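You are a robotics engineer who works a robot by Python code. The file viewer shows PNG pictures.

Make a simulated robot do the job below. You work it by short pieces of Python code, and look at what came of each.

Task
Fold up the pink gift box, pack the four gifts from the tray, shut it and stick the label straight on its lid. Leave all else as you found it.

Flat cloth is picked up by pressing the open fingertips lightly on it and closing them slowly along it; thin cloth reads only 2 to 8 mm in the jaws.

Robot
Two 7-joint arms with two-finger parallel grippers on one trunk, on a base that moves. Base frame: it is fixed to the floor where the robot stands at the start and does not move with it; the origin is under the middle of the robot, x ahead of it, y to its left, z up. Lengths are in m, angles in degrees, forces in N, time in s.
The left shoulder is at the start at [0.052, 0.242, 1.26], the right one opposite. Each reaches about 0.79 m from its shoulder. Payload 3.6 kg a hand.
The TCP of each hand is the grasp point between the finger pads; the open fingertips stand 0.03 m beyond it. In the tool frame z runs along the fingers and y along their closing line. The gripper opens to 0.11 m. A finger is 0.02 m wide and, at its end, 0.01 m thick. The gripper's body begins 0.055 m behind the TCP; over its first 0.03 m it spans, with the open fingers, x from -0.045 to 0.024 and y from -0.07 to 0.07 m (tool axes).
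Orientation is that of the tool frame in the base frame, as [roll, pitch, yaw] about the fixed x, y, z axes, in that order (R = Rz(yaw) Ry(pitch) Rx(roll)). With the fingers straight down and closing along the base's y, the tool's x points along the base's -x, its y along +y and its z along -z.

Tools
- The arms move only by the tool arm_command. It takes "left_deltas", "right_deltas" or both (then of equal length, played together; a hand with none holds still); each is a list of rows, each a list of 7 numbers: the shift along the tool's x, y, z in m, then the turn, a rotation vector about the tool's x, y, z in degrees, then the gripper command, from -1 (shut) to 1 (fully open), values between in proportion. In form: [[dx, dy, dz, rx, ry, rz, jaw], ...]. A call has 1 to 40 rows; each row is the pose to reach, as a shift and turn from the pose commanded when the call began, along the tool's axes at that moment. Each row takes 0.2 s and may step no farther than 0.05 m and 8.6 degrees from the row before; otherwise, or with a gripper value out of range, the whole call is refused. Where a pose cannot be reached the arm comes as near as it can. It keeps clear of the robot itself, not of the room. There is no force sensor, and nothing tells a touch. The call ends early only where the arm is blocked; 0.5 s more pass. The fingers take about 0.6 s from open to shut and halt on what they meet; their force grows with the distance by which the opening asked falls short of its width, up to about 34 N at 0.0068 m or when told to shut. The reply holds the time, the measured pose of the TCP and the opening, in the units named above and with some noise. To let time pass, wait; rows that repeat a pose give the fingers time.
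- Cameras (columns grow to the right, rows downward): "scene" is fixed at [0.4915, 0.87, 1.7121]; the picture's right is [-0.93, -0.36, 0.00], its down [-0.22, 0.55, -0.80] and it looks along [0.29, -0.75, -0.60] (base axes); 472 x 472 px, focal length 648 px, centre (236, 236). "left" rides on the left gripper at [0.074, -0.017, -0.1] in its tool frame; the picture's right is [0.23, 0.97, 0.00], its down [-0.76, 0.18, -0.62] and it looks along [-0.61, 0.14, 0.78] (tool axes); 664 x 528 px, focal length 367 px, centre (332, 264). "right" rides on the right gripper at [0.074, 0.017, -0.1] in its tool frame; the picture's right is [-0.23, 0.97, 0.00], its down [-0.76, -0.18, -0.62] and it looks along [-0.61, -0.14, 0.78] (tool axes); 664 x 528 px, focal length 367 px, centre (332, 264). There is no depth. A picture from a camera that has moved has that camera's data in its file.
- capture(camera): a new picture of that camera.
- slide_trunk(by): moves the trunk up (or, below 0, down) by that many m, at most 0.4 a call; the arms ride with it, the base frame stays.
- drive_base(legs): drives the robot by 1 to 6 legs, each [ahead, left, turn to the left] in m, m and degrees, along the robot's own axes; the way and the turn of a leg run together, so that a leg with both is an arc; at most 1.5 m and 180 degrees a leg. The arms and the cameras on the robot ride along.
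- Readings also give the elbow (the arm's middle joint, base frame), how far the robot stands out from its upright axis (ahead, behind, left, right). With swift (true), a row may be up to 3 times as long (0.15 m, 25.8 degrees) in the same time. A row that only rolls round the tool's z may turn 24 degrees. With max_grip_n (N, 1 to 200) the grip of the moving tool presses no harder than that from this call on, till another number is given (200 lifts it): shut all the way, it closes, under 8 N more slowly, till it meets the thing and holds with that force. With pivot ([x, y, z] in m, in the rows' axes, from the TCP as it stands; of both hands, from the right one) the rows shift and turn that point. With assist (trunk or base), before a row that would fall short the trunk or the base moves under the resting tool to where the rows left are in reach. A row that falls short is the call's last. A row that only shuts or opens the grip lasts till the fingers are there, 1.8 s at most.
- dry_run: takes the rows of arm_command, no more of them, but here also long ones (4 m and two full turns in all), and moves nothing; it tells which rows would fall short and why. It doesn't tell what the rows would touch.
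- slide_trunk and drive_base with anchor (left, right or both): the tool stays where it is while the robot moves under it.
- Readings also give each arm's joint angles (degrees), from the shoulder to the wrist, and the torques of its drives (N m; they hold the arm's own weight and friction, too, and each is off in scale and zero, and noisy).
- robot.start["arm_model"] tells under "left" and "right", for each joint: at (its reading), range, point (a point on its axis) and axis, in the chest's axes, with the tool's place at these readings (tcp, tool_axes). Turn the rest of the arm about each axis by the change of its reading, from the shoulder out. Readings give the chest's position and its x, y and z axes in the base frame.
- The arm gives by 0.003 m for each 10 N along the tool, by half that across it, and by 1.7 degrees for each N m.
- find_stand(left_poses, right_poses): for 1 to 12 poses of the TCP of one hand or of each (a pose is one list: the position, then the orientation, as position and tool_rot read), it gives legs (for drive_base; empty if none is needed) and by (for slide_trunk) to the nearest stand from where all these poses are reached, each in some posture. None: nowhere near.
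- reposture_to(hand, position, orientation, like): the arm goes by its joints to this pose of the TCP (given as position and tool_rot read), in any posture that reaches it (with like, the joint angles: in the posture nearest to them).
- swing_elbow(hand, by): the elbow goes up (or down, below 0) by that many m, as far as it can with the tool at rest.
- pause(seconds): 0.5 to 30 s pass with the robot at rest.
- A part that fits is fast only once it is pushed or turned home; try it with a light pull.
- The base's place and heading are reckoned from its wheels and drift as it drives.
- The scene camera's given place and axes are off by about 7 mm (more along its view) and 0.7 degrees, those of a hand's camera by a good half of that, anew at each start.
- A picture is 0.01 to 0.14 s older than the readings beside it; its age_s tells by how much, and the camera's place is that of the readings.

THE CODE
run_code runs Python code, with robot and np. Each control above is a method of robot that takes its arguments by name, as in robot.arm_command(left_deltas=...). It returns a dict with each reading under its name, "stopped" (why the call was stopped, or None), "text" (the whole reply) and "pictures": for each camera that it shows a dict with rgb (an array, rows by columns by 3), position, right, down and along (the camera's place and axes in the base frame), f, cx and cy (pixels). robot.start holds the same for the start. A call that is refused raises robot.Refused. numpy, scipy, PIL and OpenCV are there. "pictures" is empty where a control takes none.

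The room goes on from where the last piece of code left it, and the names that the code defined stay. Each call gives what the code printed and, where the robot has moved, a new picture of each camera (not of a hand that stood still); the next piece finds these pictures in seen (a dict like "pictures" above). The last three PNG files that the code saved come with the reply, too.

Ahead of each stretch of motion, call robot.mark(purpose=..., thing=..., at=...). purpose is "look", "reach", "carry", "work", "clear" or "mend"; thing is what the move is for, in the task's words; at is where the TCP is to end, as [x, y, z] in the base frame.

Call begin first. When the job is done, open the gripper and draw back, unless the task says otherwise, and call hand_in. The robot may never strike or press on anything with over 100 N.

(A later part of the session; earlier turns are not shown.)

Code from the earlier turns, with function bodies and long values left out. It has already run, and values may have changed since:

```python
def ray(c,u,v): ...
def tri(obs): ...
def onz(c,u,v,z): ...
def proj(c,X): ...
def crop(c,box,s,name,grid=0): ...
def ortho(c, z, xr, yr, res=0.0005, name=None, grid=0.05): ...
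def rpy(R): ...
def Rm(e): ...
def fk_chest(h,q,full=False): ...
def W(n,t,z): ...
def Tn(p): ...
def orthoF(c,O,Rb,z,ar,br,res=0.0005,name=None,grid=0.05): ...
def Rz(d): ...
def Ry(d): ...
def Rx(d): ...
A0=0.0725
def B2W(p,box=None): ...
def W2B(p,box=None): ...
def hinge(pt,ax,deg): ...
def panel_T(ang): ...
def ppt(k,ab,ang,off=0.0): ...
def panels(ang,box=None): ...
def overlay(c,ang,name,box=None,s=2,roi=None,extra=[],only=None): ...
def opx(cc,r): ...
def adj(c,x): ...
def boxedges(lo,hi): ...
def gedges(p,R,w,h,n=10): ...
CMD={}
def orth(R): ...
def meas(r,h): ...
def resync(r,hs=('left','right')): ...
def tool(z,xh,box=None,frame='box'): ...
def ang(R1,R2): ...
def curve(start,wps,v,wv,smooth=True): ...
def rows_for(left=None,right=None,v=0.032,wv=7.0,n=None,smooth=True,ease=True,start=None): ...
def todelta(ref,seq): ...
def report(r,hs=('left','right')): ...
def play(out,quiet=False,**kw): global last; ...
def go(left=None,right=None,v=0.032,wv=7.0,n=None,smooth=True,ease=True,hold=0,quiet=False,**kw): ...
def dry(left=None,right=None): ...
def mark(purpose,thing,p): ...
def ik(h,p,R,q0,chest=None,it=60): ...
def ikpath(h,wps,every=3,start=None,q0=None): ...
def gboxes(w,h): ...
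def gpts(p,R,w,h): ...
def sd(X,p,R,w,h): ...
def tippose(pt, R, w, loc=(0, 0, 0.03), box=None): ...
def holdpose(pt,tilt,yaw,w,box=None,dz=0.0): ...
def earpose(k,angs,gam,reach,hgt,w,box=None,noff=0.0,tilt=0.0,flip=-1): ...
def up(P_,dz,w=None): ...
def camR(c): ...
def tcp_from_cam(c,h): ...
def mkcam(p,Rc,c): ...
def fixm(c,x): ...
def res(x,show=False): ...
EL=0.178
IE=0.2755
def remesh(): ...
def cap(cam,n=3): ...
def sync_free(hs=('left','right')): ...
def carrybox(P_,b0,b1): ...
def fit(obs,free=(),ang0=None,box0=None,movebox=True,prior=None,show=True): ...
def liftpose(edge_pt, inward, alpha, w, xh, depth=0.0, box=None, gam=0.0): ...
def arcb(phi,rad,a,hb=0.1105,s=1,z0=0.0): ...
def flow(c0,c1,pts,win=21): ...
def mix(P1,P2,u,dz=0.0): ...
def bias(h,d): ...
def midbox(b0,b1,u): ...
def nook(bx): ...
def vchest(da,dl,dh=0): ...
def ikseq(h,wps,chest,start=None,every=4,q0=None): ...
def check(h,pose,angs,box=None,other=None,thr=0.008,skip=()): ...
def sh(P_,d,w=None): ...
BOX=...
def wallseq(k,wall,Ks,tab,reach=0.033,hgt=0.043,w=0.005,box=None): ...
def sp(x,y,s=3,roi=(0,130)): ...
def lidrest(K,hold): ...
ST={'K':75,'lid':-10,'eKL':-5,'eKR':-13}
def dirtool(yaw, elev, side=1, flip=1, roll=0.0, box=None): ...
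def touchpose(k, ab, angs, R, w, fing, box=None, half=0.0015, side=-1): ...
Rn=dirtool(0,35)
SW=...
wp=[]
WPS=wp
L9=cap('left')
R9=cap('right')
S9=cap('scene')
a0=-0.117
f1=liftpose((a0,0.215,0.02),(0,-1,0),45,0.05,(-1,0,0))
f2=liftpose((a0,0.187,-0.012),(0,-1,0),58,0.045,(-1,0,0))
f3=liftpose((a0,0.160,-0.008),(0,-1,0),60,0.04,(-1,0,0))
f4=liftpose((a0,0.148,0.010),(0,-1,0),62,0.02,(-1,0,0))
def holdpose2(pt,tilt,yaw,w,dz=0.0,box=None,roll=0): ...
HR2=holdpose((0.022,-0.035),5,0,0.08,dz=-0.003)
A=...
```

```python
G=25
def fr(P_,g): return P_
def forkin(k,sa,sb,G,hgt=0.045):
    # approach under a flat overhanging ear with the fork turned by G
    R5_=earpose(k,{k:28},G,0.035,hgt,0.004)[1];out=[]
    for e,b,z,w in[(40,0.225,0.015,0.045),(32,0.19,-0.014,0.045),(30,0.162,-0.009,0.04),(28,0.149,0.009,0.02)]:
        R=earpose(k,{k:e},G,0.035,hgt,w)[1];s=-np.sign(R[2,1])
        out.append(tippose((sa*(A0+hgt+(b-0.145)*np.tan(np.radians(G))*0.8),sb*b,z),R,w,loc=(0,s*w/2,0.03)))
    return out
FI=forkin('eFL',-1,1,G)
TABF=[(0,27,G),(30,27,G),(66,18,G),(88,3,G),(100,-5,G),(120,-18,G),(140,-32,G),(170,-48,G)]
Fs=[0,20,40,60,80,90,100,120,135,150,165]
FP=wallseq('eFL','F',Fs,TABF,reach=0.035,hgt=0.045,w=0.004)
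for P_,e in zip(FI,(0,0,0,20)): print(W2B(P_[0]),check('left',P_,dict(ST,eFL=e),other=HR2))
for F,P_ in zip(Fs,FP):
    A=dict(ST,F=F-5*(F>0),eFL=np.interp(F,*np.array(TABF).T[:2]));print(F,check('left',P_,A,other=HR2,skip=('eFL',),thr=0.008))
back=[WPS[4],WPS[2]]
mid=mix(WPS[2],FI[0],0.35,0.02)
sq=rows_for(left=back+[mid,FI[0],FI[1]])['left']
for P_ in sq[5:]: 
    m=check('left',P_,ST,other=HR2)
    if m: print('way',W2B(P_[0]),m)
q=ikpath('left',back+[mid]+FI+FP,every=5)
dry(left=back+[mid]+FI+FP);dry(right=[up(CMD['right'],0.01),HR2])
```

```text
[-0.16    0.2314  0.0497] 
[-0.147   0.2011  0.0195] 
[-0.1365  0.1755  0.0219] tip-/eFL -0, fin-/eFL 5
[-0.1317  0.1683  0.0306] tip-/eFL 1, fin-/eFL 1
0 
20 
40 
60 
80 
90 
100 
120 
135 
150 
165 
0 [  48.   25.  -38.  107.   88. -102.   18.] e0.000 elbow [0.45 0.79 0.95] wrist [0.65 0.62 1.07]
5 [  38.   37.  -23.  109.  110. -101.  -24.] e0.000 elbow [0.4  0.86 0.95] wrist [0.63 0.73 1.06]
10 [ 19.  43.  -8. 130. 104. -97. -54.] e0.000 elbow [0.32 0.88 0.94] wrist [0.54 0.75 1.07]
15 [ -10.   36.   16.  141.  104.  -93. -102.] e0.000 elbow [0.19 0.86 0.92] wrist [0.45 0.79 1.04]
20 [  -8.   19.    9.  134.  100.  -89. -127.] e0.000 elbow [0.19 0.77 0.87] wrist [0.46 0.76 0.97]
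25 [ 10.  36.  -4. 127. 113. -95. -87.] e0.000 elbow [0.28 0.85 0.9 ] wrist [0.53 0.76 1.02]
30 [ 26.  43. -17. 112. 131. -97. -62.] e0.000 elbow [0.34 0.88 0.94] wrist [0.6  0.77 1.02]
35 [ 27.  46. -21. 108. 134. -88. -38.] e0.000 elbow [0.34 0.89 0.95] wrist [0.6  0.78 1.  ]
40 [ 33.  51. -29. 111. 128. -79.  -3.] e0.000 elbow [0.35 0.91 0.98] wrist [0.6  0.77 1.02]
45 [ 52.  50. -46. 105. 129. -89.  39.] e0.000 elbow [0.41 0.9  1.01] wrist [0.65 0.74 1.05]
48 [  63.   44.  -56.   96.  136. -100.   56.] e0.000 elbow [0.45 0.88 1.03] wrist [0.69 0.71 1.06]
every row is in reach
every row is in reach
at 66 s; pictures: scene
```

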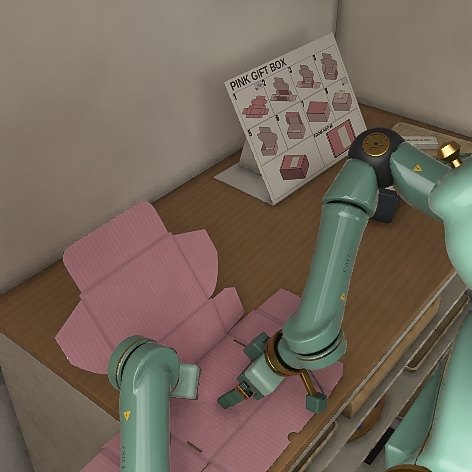

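```python
mark('reach','pink gift box',FI[0][0])
r=go(left=[WPS[5],WPS[4],WPS[3],WPS[2]],v=0.02,wv=7,quiet=True)
r=go(left=[mid,FI[0]],right=[mix(CMD['right'],HR2,0.03,0.008),mix(CMD['right'],HR2,0.6,0.012),up(HR2,0.007),HR2+(0.004,)],wv=8)
L9=cap('left');R9=cap('right');S9=cap('scene')
overlay(R9,ST,'r.png');overlay(L9,ST,'l.png',extra=gedges(*L9['tcp'],'left',2));overlay(S9,ST,'s.png',s=3,roi=(0,130,400,472));
```

```text
t 70.9 rows 13
left box [-0.1599  0.2331  0.0523] err(box) [0.  1.7 2.6] rot 0.2 w 0.0448 q [-13.2, 27.4, 21.6, 141.0, 107.0, -97.1, -121.8] tq [2.25, 5.32, 2.72, 4.44, 0.49, 0.73, -0.1]
right box [ 0.0295 -0.0332  0.0317] err(box) [0.1 1.7 2.9] rot 0.1 w 0.0804 q [108.1, 11.9, -115.6, 87.0, -106.9, 77.2, -127.2] tq [13.86, -0.3, 4.08, -0.97, 0.2, 0.03, 0.1]
at 71 s; pictures: scene, right, left, r.png, l.png, s.png
```

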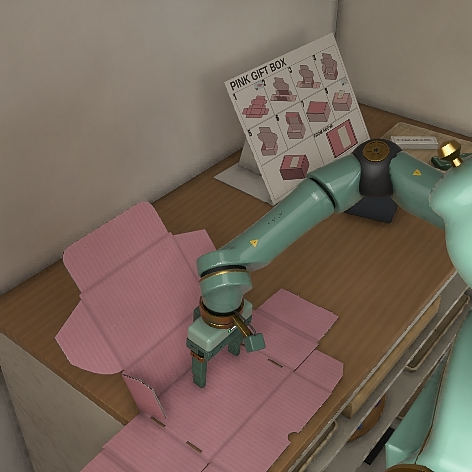

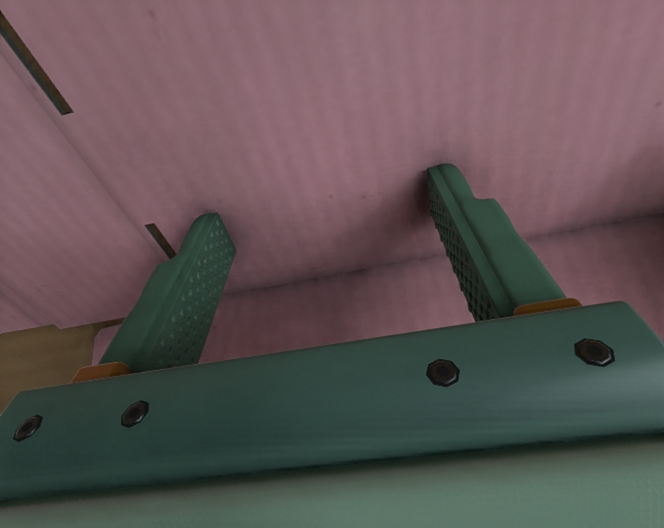

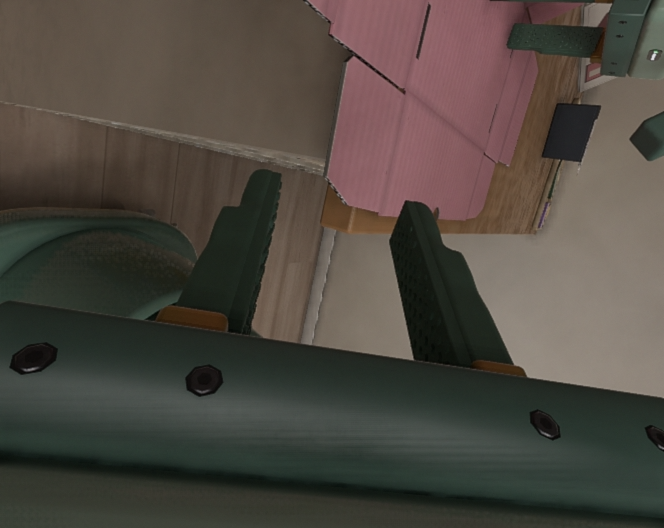

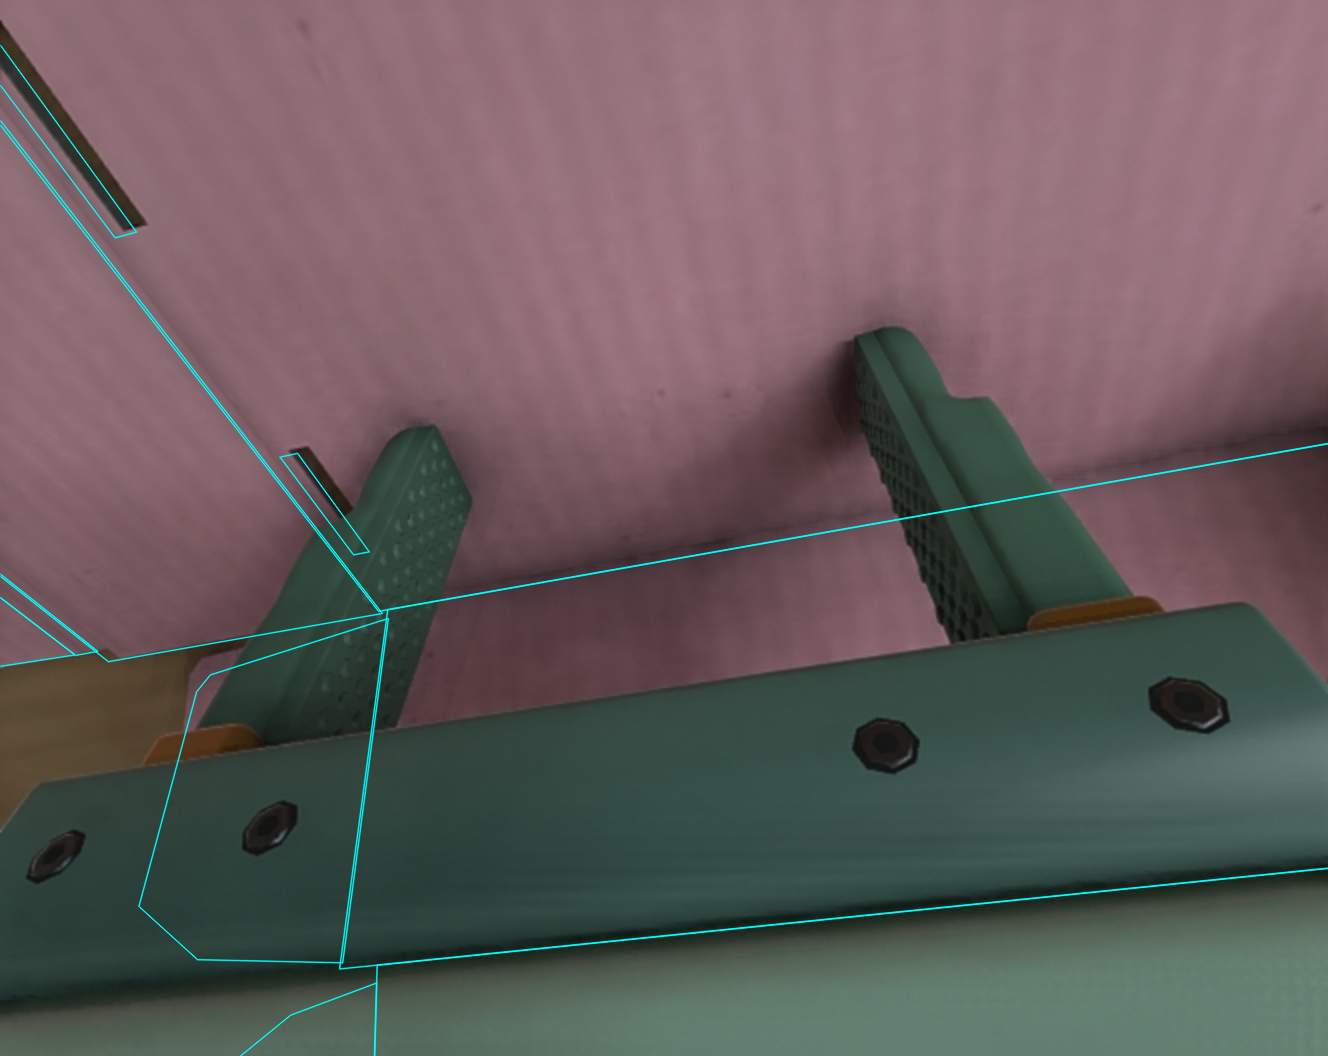

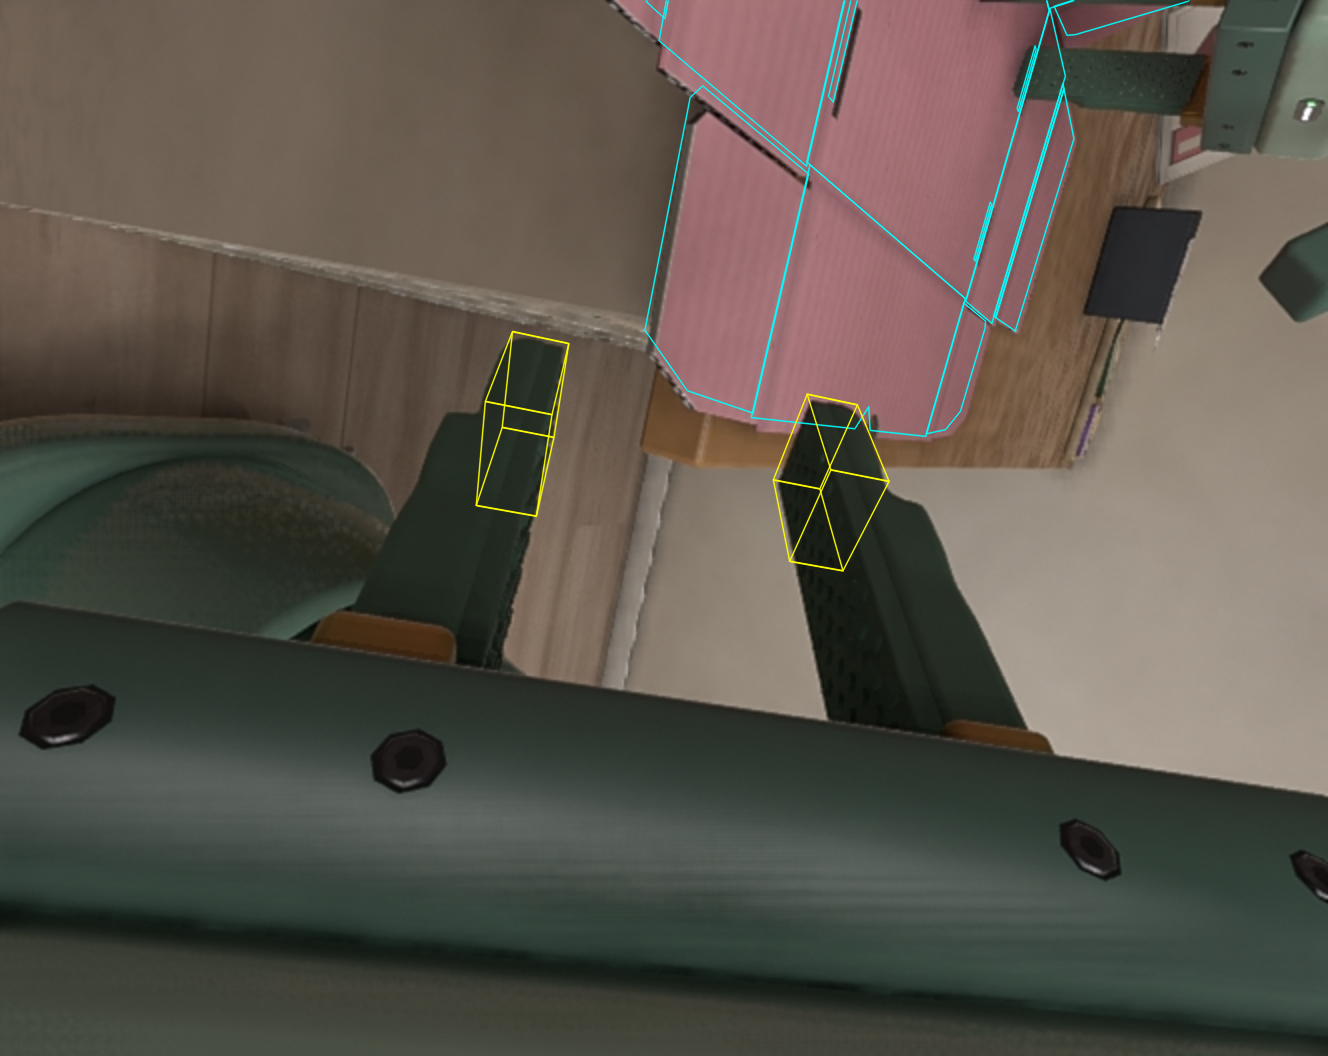

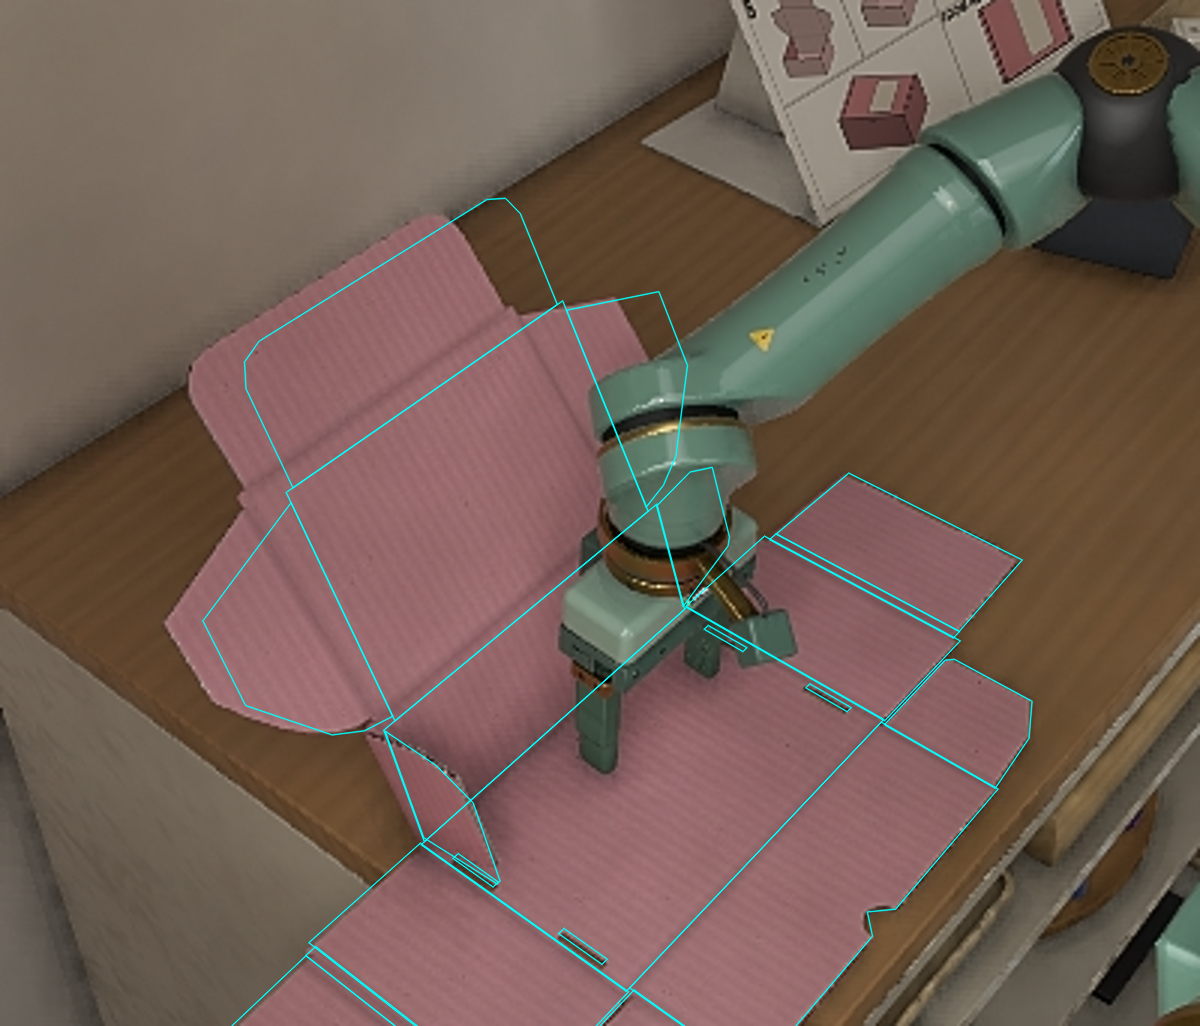

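```python
ST.update(K=67,lid=-11)
bias('left',(0.5,1.0,1.5))
r=go(left=[FI[1]+(0.02,),FI[2],FI[3],FP[0]],right=[up(CMD['right'],-0.002)],v=0.012)
L9=cap('left');R9=cap('right')
overlay(L9,dict(ST,eFL=27),'l.png',extra=gedges(*L9['tcp'],'left',2));
```

```text
t 73.3 rows 8
left box [-0.1304  0.1657  0.027 ] err(box) [-0.3 -0.7 -1.5] rot 0.2 w 0.0033 q [-7.6, 15.0, 10.3, 133.3, 101.1, -92.6, -127.0] tq [3.95, 2.23, 1.31, 6.01, 0.54, 0.86, -0.2]
right box [ 0.0291 -0.0345  0.0314] err(box) [-0.3  0.5  4.6] rot 0.1 w 0.0803 q [108.2, 12.0, -115.6, 87.1, -106.9, 77.2, -127.2] tq [12.1, -0.9, 3.37, -0.93, 0.26, 0.01, 0.13]
at 73 s; pictures: scene, left, l.png
```

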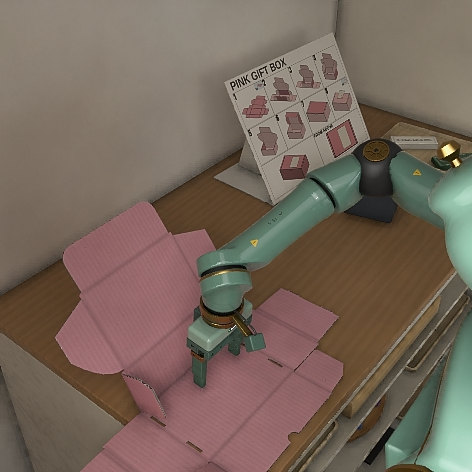

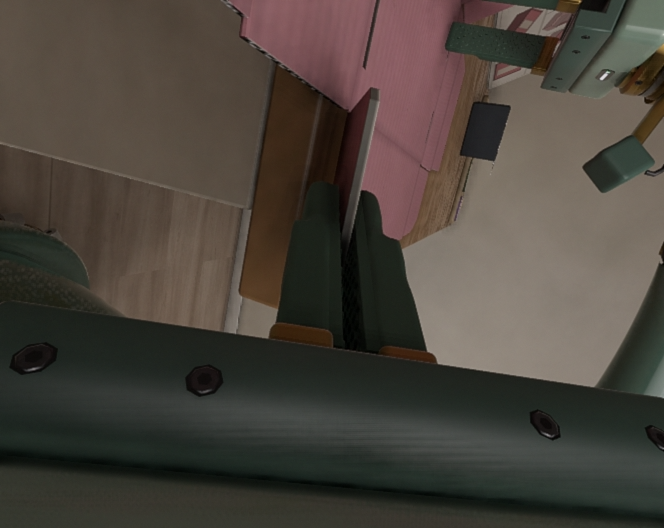

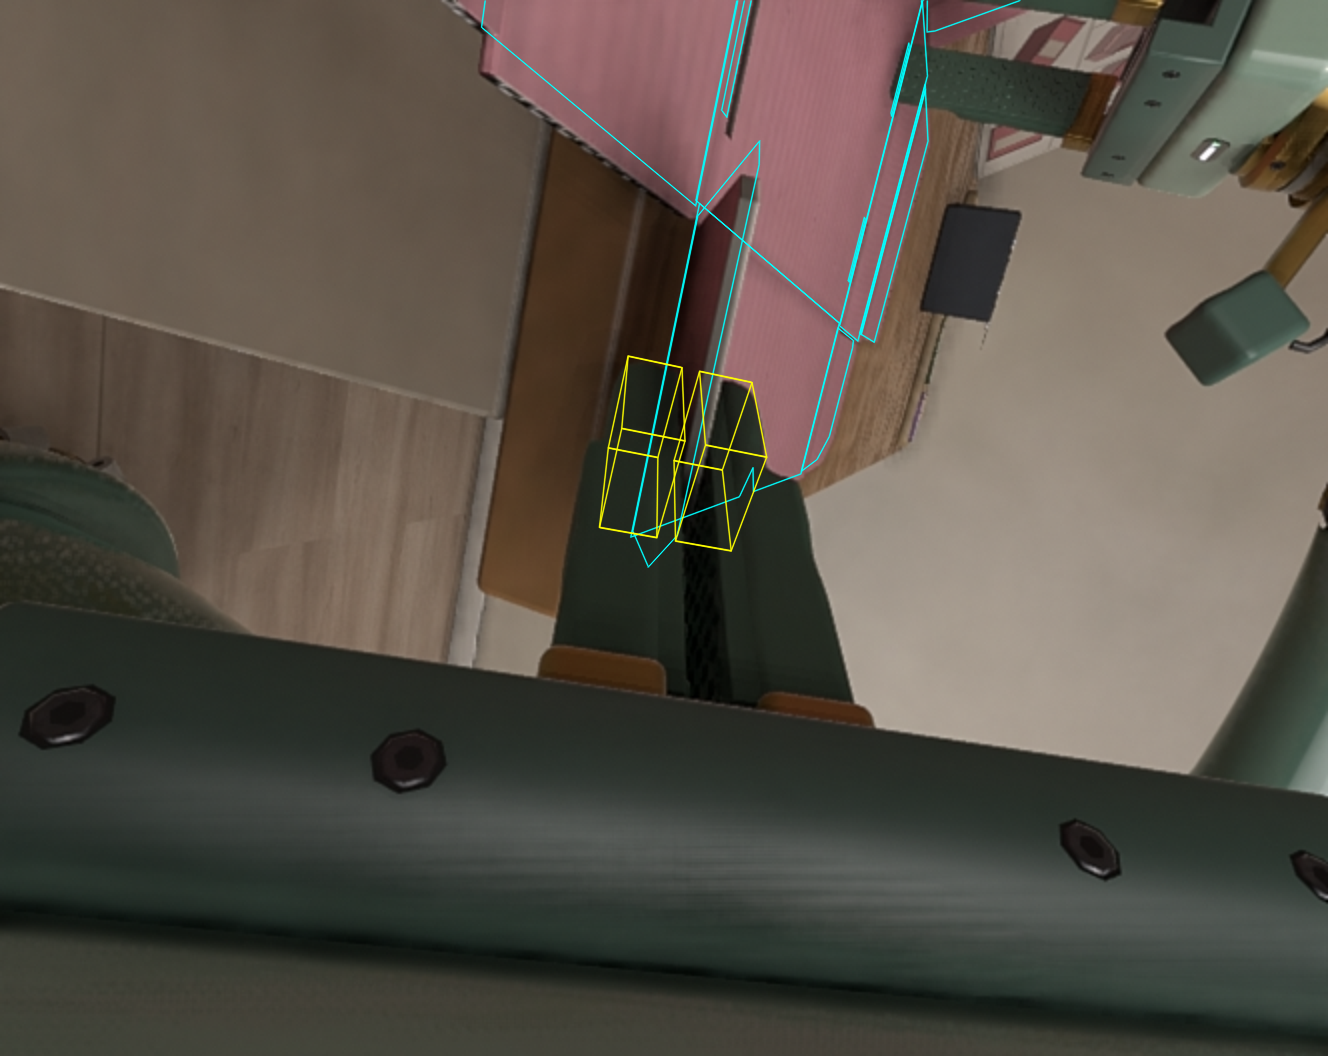

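```python
BOX={'O':B2W((-0.0028,0.0005,0)),'yaw':BOX['yaw']}
TABF=[(0,27,G),(30,27,G),(66,18,G),(88,3,G),(100,-5,G),(120,-18,G),(140,-32,G),(175,-48,G)]
wp=wallseq('eFL','F',np.arange(5,173,4.5),TABF,reach=0.035,hgt=0.043,w=0.004)
A=dict(ST,F=166,eFL=-45,eFR=-40)
print(check('left',wp[-1],A,other=CMD['right'],skip=('eFL',)),'|',check('right',CMD['right'],A))
mark('work','pink gift box',wp[-1][0])
r=go(left=wp,wv=7)
L9=cap('left');R9=cap('right');S9=cap('scene')
overlay(R9,A,'r.png');overlay(L9,A,'l.png',extra=gedges(*L9['tcp'],'left',2));overlay(S9,A,'s.png',s=3,roi=(0,130,400,472));
```

```text
| tip+/base -3, tip-/base -3, tip+/table -3, tip-/table -3
t 80.4 rows 29
left box [-0.0258  0.1555  0.0583] err(box) [-1.8  1.8  5.1] rot 1.0 w 0.0085 q [65.5, 42.7, -58.1, 91.5, 141.5, -104.6, 59.5] tq [11.68, 0.02, 3.62, 0.0, -0.67, 1.5, 0.49]
right box [ 0.032  -0.0359  0.0309] err(box) [-0.2 -0.5  4.1] rot 0.3 w 0.0805 q [108.1, 12.1, -115.7, 87.1, -107.1, 77.1, -127.0] tq [12.18, -1.96, 4.39, 0.42, 0.84, 0.02, 0.08]
at 80 s; pictures: scene, left, r.png, l.png, s.png
```

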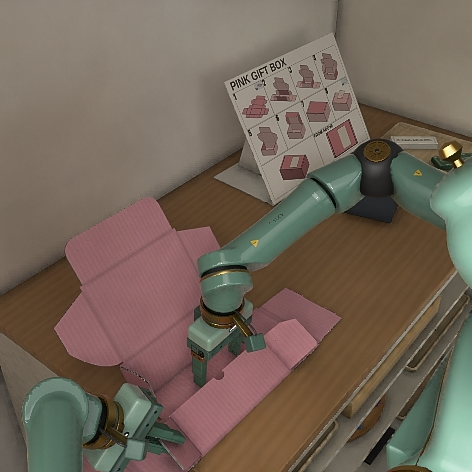

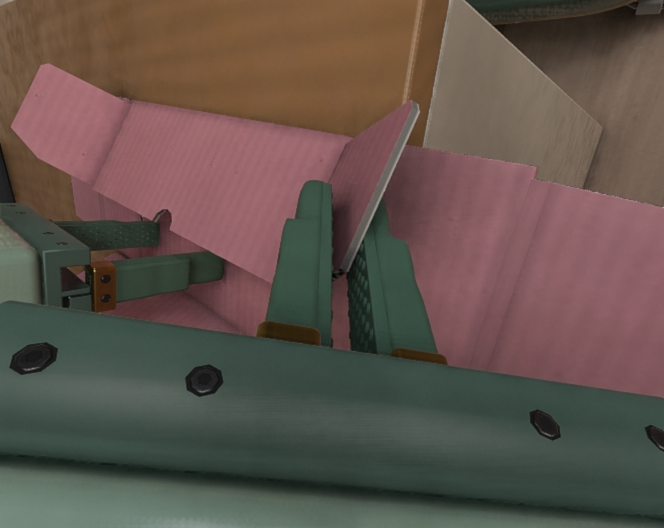

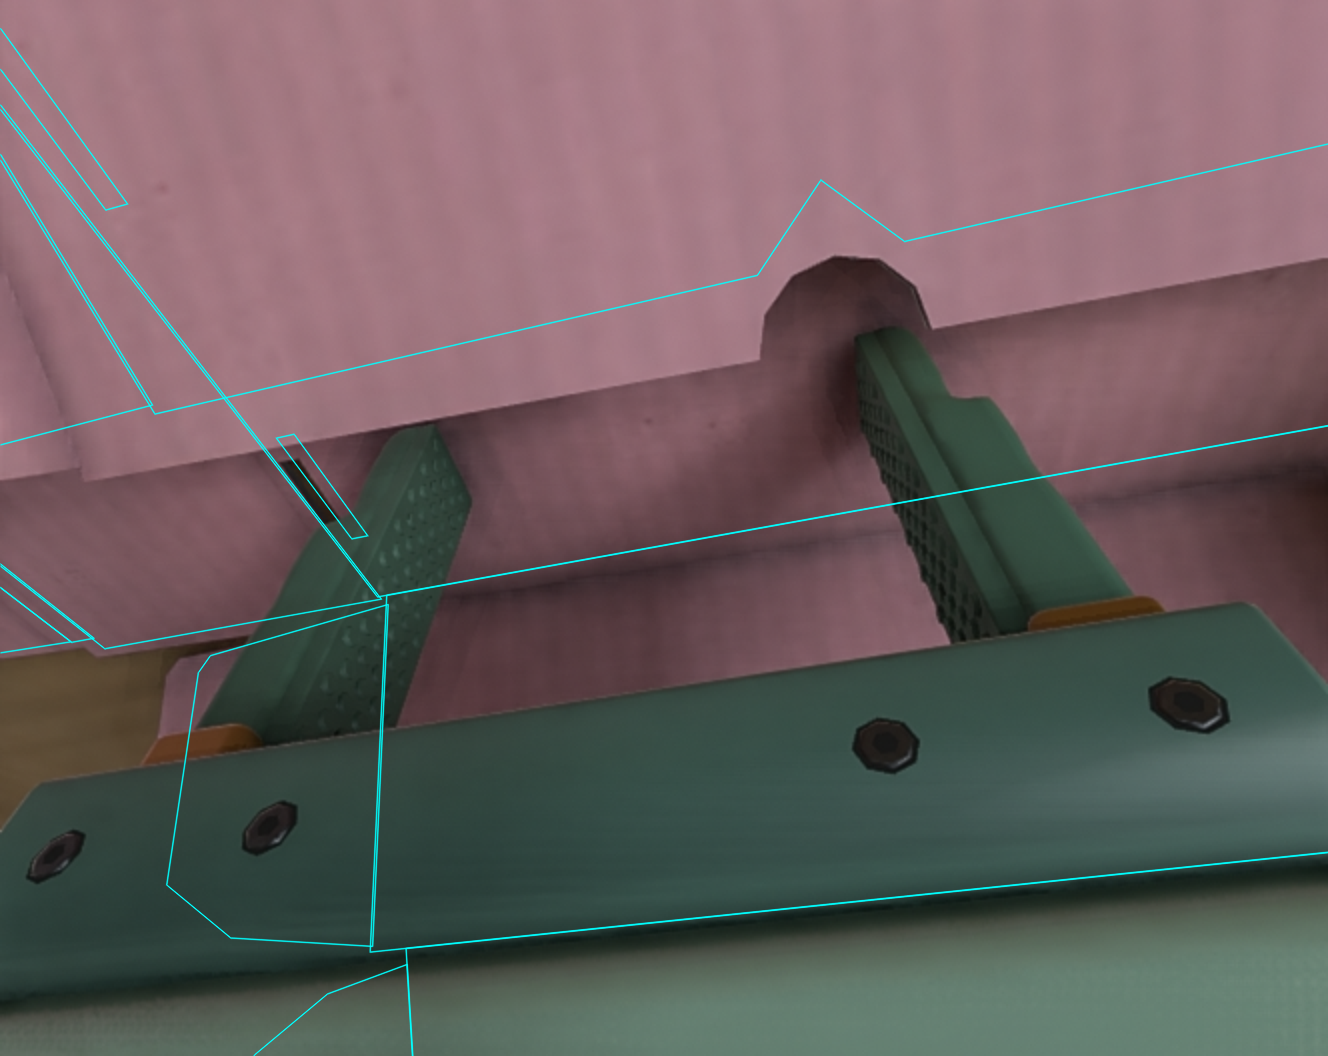

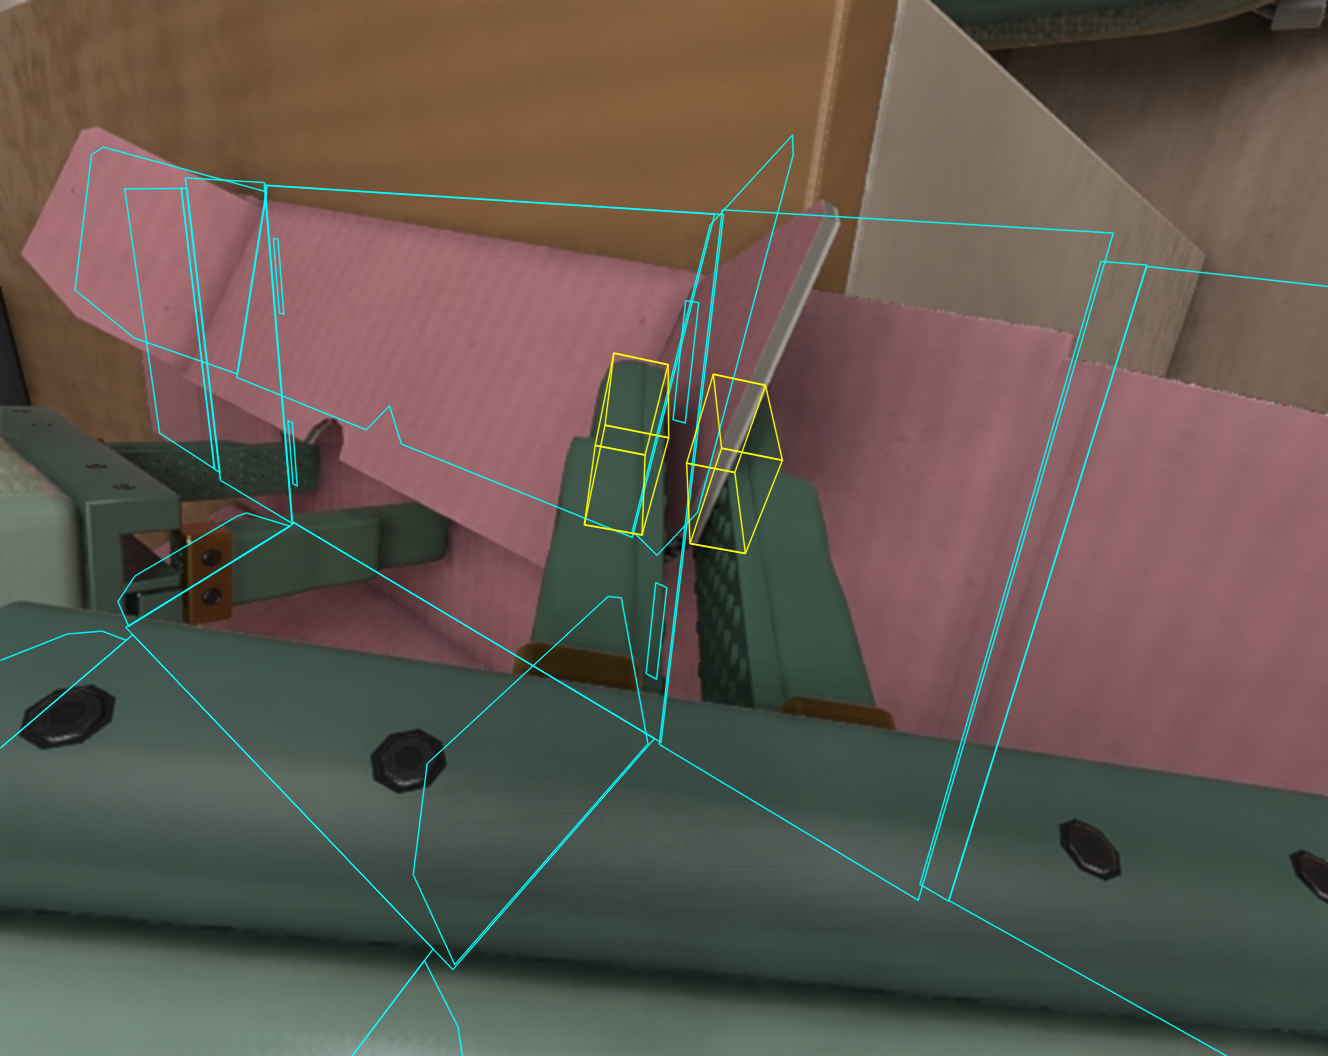

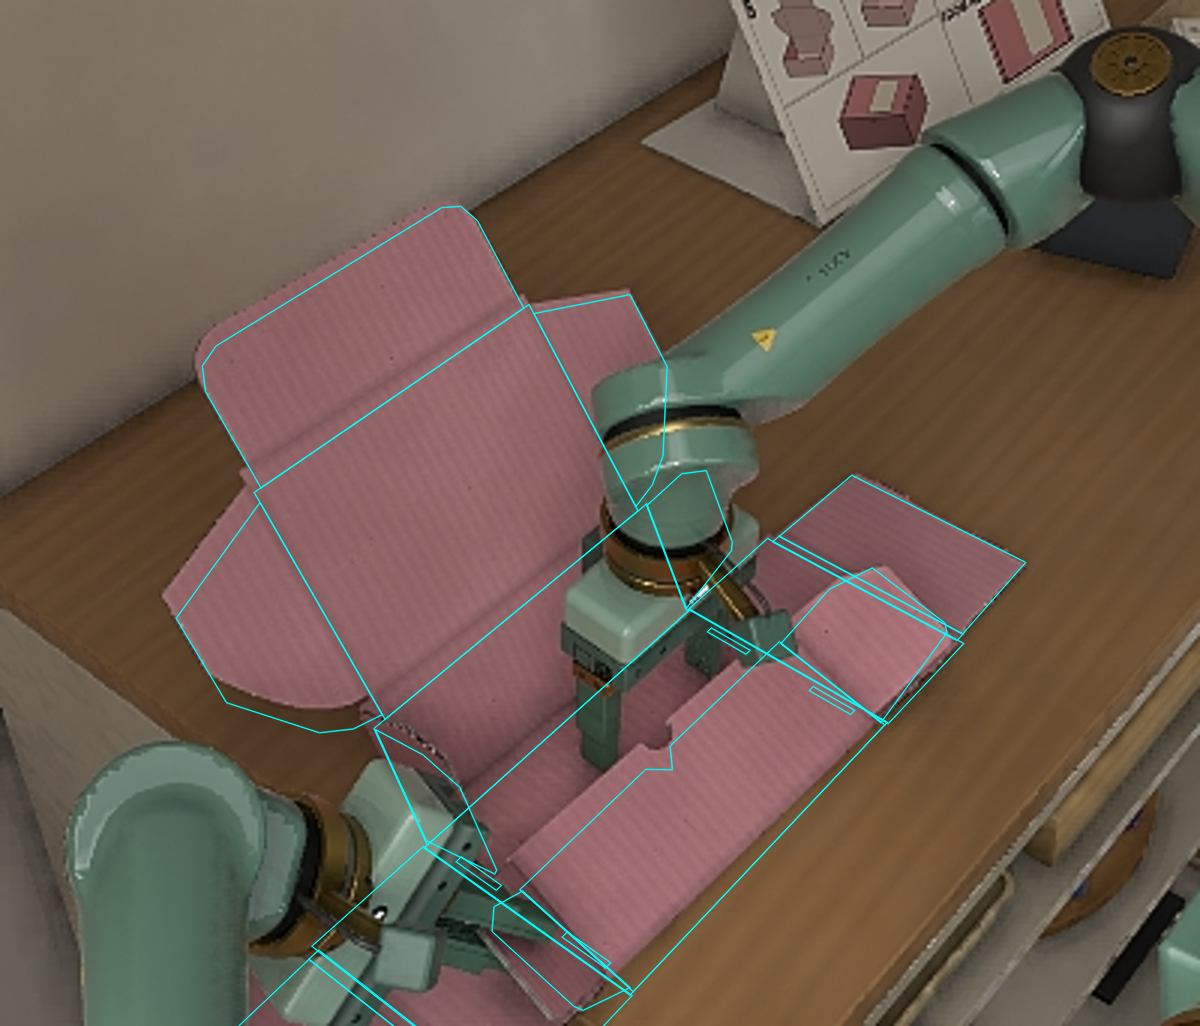

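```python
def h2(x,y): return (x/2,y/2)
BOX,A=fit([(L9,'eFR',(-.132,-EL),h2(22,254),-.001),(L9,'eFR',(-.079,-EL),h2(82,131),-.001),(L9,'F',(-.1505,-.111),h2(185,380),-.001),(L9,'oL',(-.0735,.1928),h2(1075,334)),(L9,'eFL',(-.079,EL),h2(835,218),0),
(R9,'F',(-.1505,-.111),h2(83,481),-.001),(R9,'F',(-.1505,-.0105),h2(760,359),-.001),(R9,'F',(-.1505,.0105),h2(930,329),-.001),(R9,'oR',(.0735,-.1928),h2(98,657)),
(S9,'iR',(.0664,-IE),sp(855,474)),(S9,'iR',(-.0664,-IE),sp(1028,565)),(S9,'F',(-.1505,.111),sp(507,861),-.001),(S9,'dL',(.26,.172),sp(163,596)),(S9,'lid',(.29,.103),sp(241,470)),(S9,'lid',(.29,-.103),sp(523,295)),(S9,'K',(.15,.111),sp(360,712))],free=['F','eFL','eFR','K','lid'],ang0=A)
overlay(R9,A,'r.png');overlay(L9,A,'l.png',extra=gedges(*L9['tcp'],'left',2));overlay(S9,A,'s.png',s=3,roi=(0,130,400,472));
```

```text
box [0.6779 0.4362 0.8619] -19.01 shift [ 8.9838 -5.051 ] {'F': 152.8, 'eFL': -39.7, 'eFR': -47.5, 'K': 64.3, 'lid': -10.5} res [1.1 1.3 1.6 4.6 1.4 1.  0.2 3.1 2.1 1.1 1.6 1.5 0.7 1.1 0.1 1.2]
at 80 s; pictures: r.png, l.png, s.png
```

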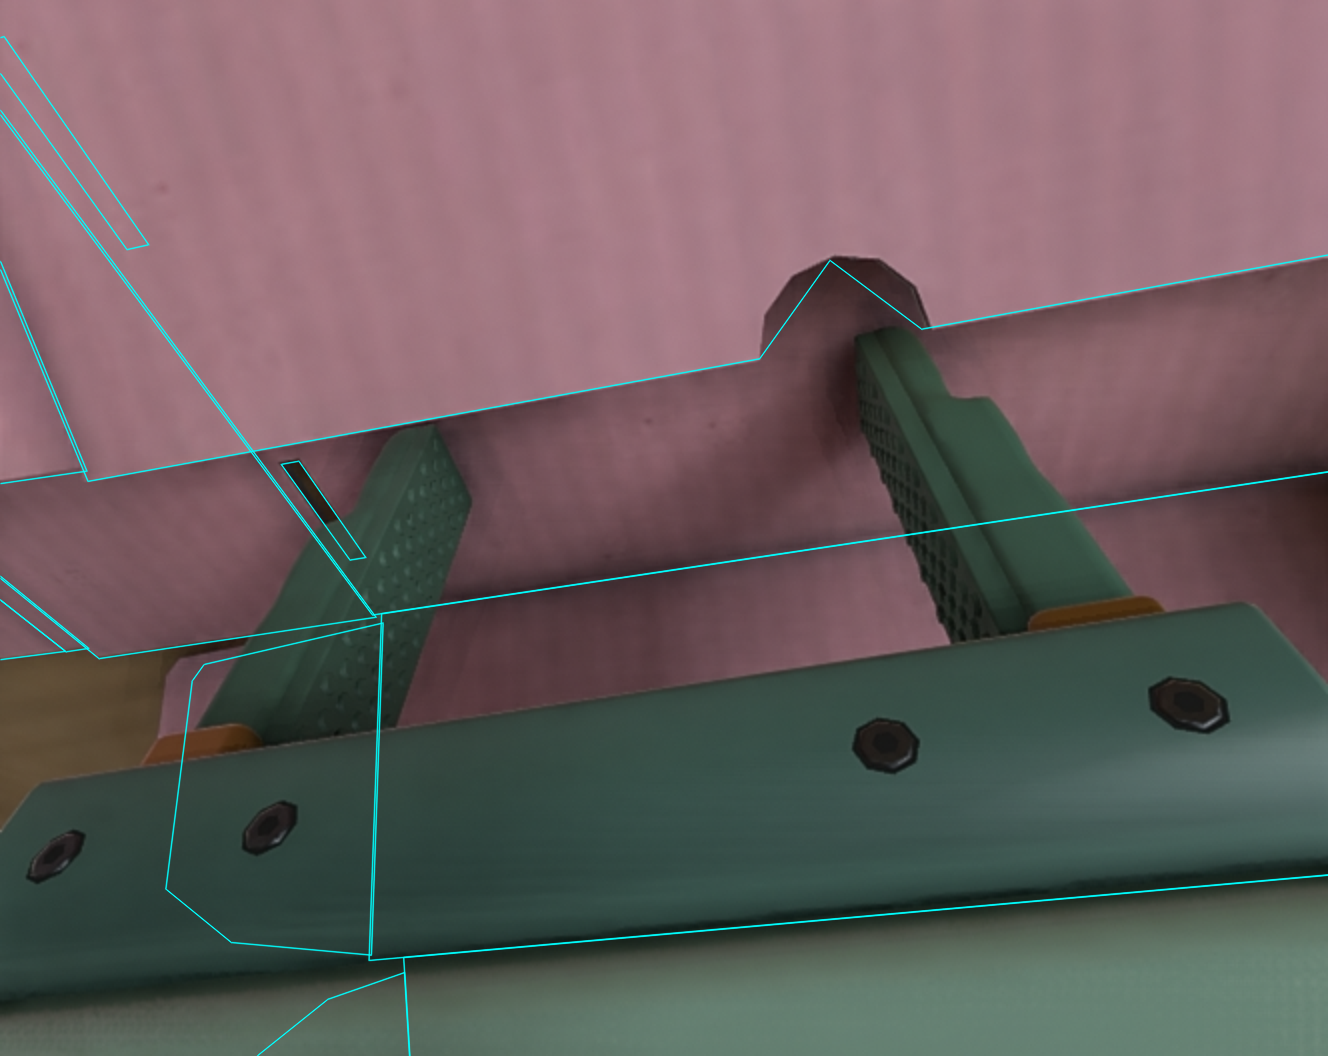

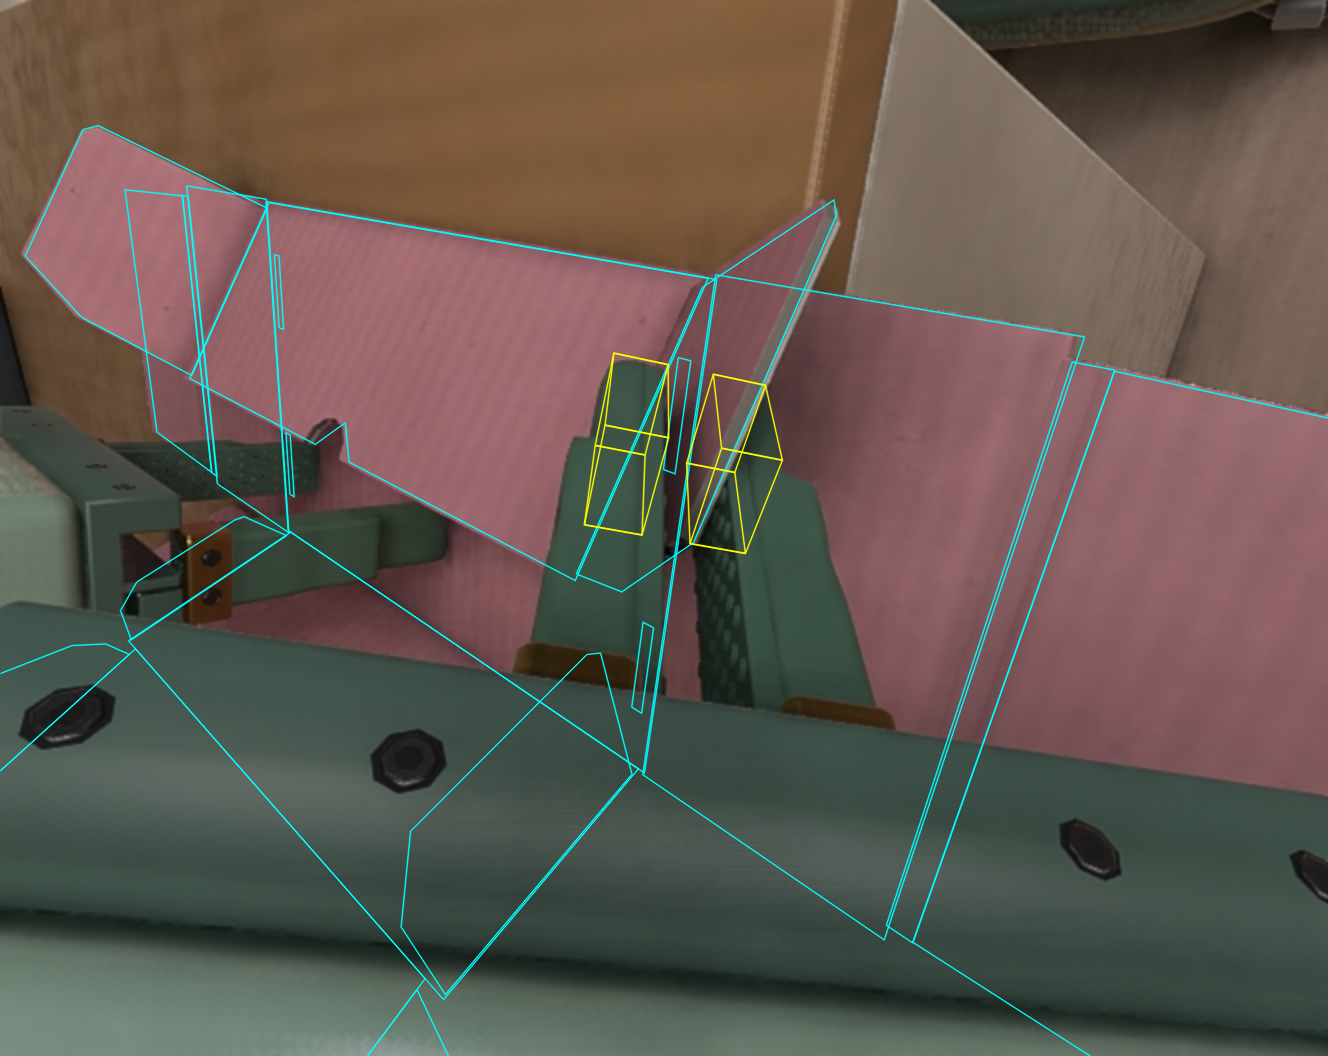

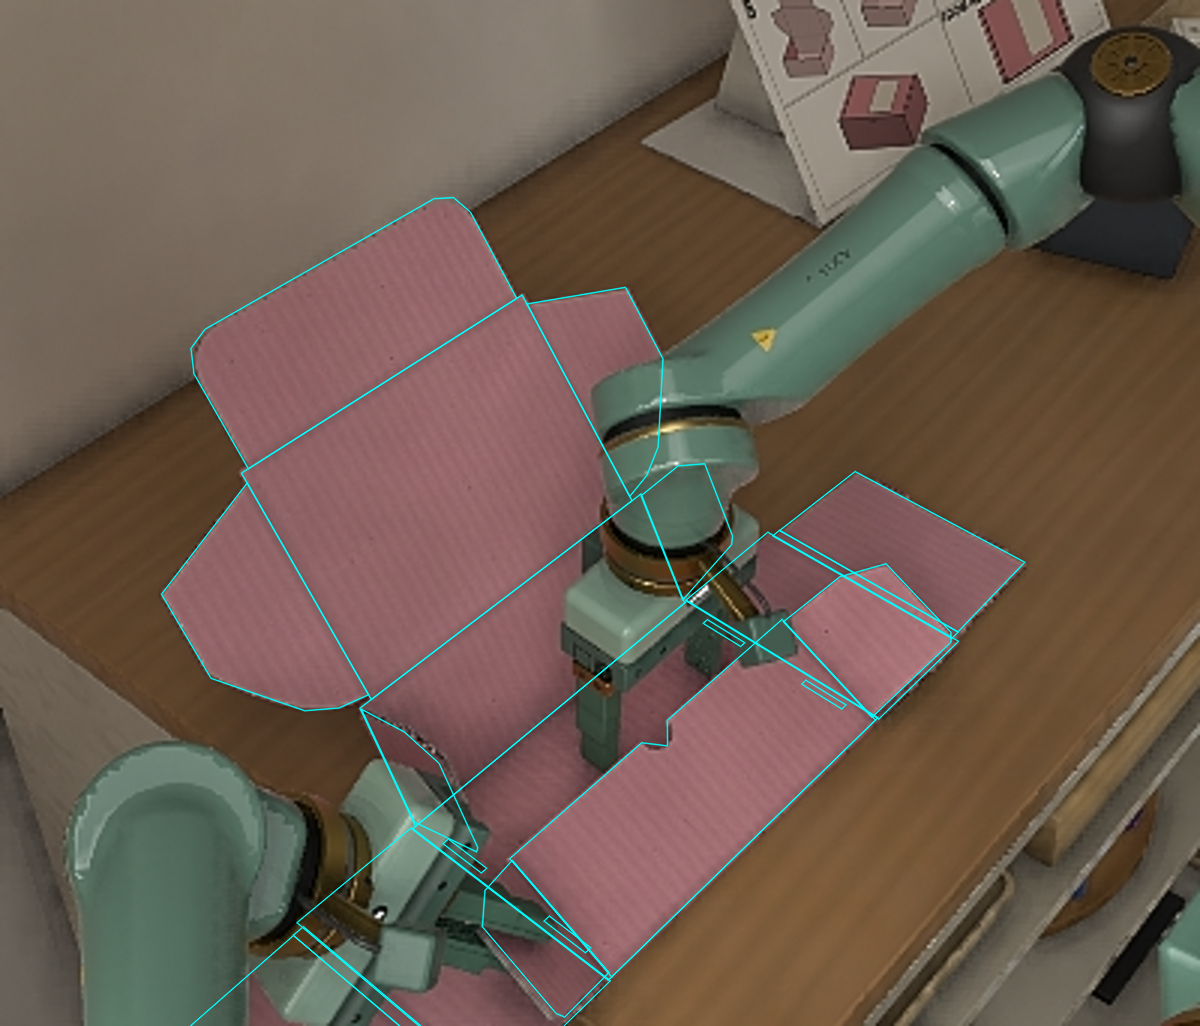

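```python
wp=[earpose('eFL',{'F':K,'eFL':e},G,0.037,0.042,w) for K,e,w in[(155,-42,0.010),(145,-35,0.014),(130,-25,0.018),(115,-18,0.022),(100,-12,0.03),(84,-6,0.042)]]
r=go(left=wp,right=[up(CMD['right'],0.0005)],wv=7.5)
L9=cap('left');R9=cap('right');S9=cap('scene');A=dict(A,F=78,eFL=-12,eFR=-14)
overlay(R9,A,'r.png');overlay(L9,A,'l.png',extra=gedges(*L9['tcp'],'left',2));overlay(S9,A,'s.png',s=3,roi=(0,130,400,472));
```

```text
t 83.9 rows 14
left box [-0.0843  0.1737  0.053 ] err(box) [ 0.6 -1.2 -0.7] rot 0.2 w 0.0424 q [18.4, 42.9, -12.7, 113.0, 126.1, -83.4, -43.7] tq [9.57, 6.54, 5.02, 4.43, 0.69, 0.69, -0.14]
right box [ 0.0249 -0.0322  0.0319] err(box) [1.6 0.3 4.6] rot 0.2 w 0.0799 q [108.3, 12.0, -115.6, 87.3, -107.0, 77.3, -127.0] tq [11.68, -1.63, 3.76, 0.04, 0.6, -0.05, 0.12]
at 84 s; pictures: scene, left, r.png, l.png, s.png
```

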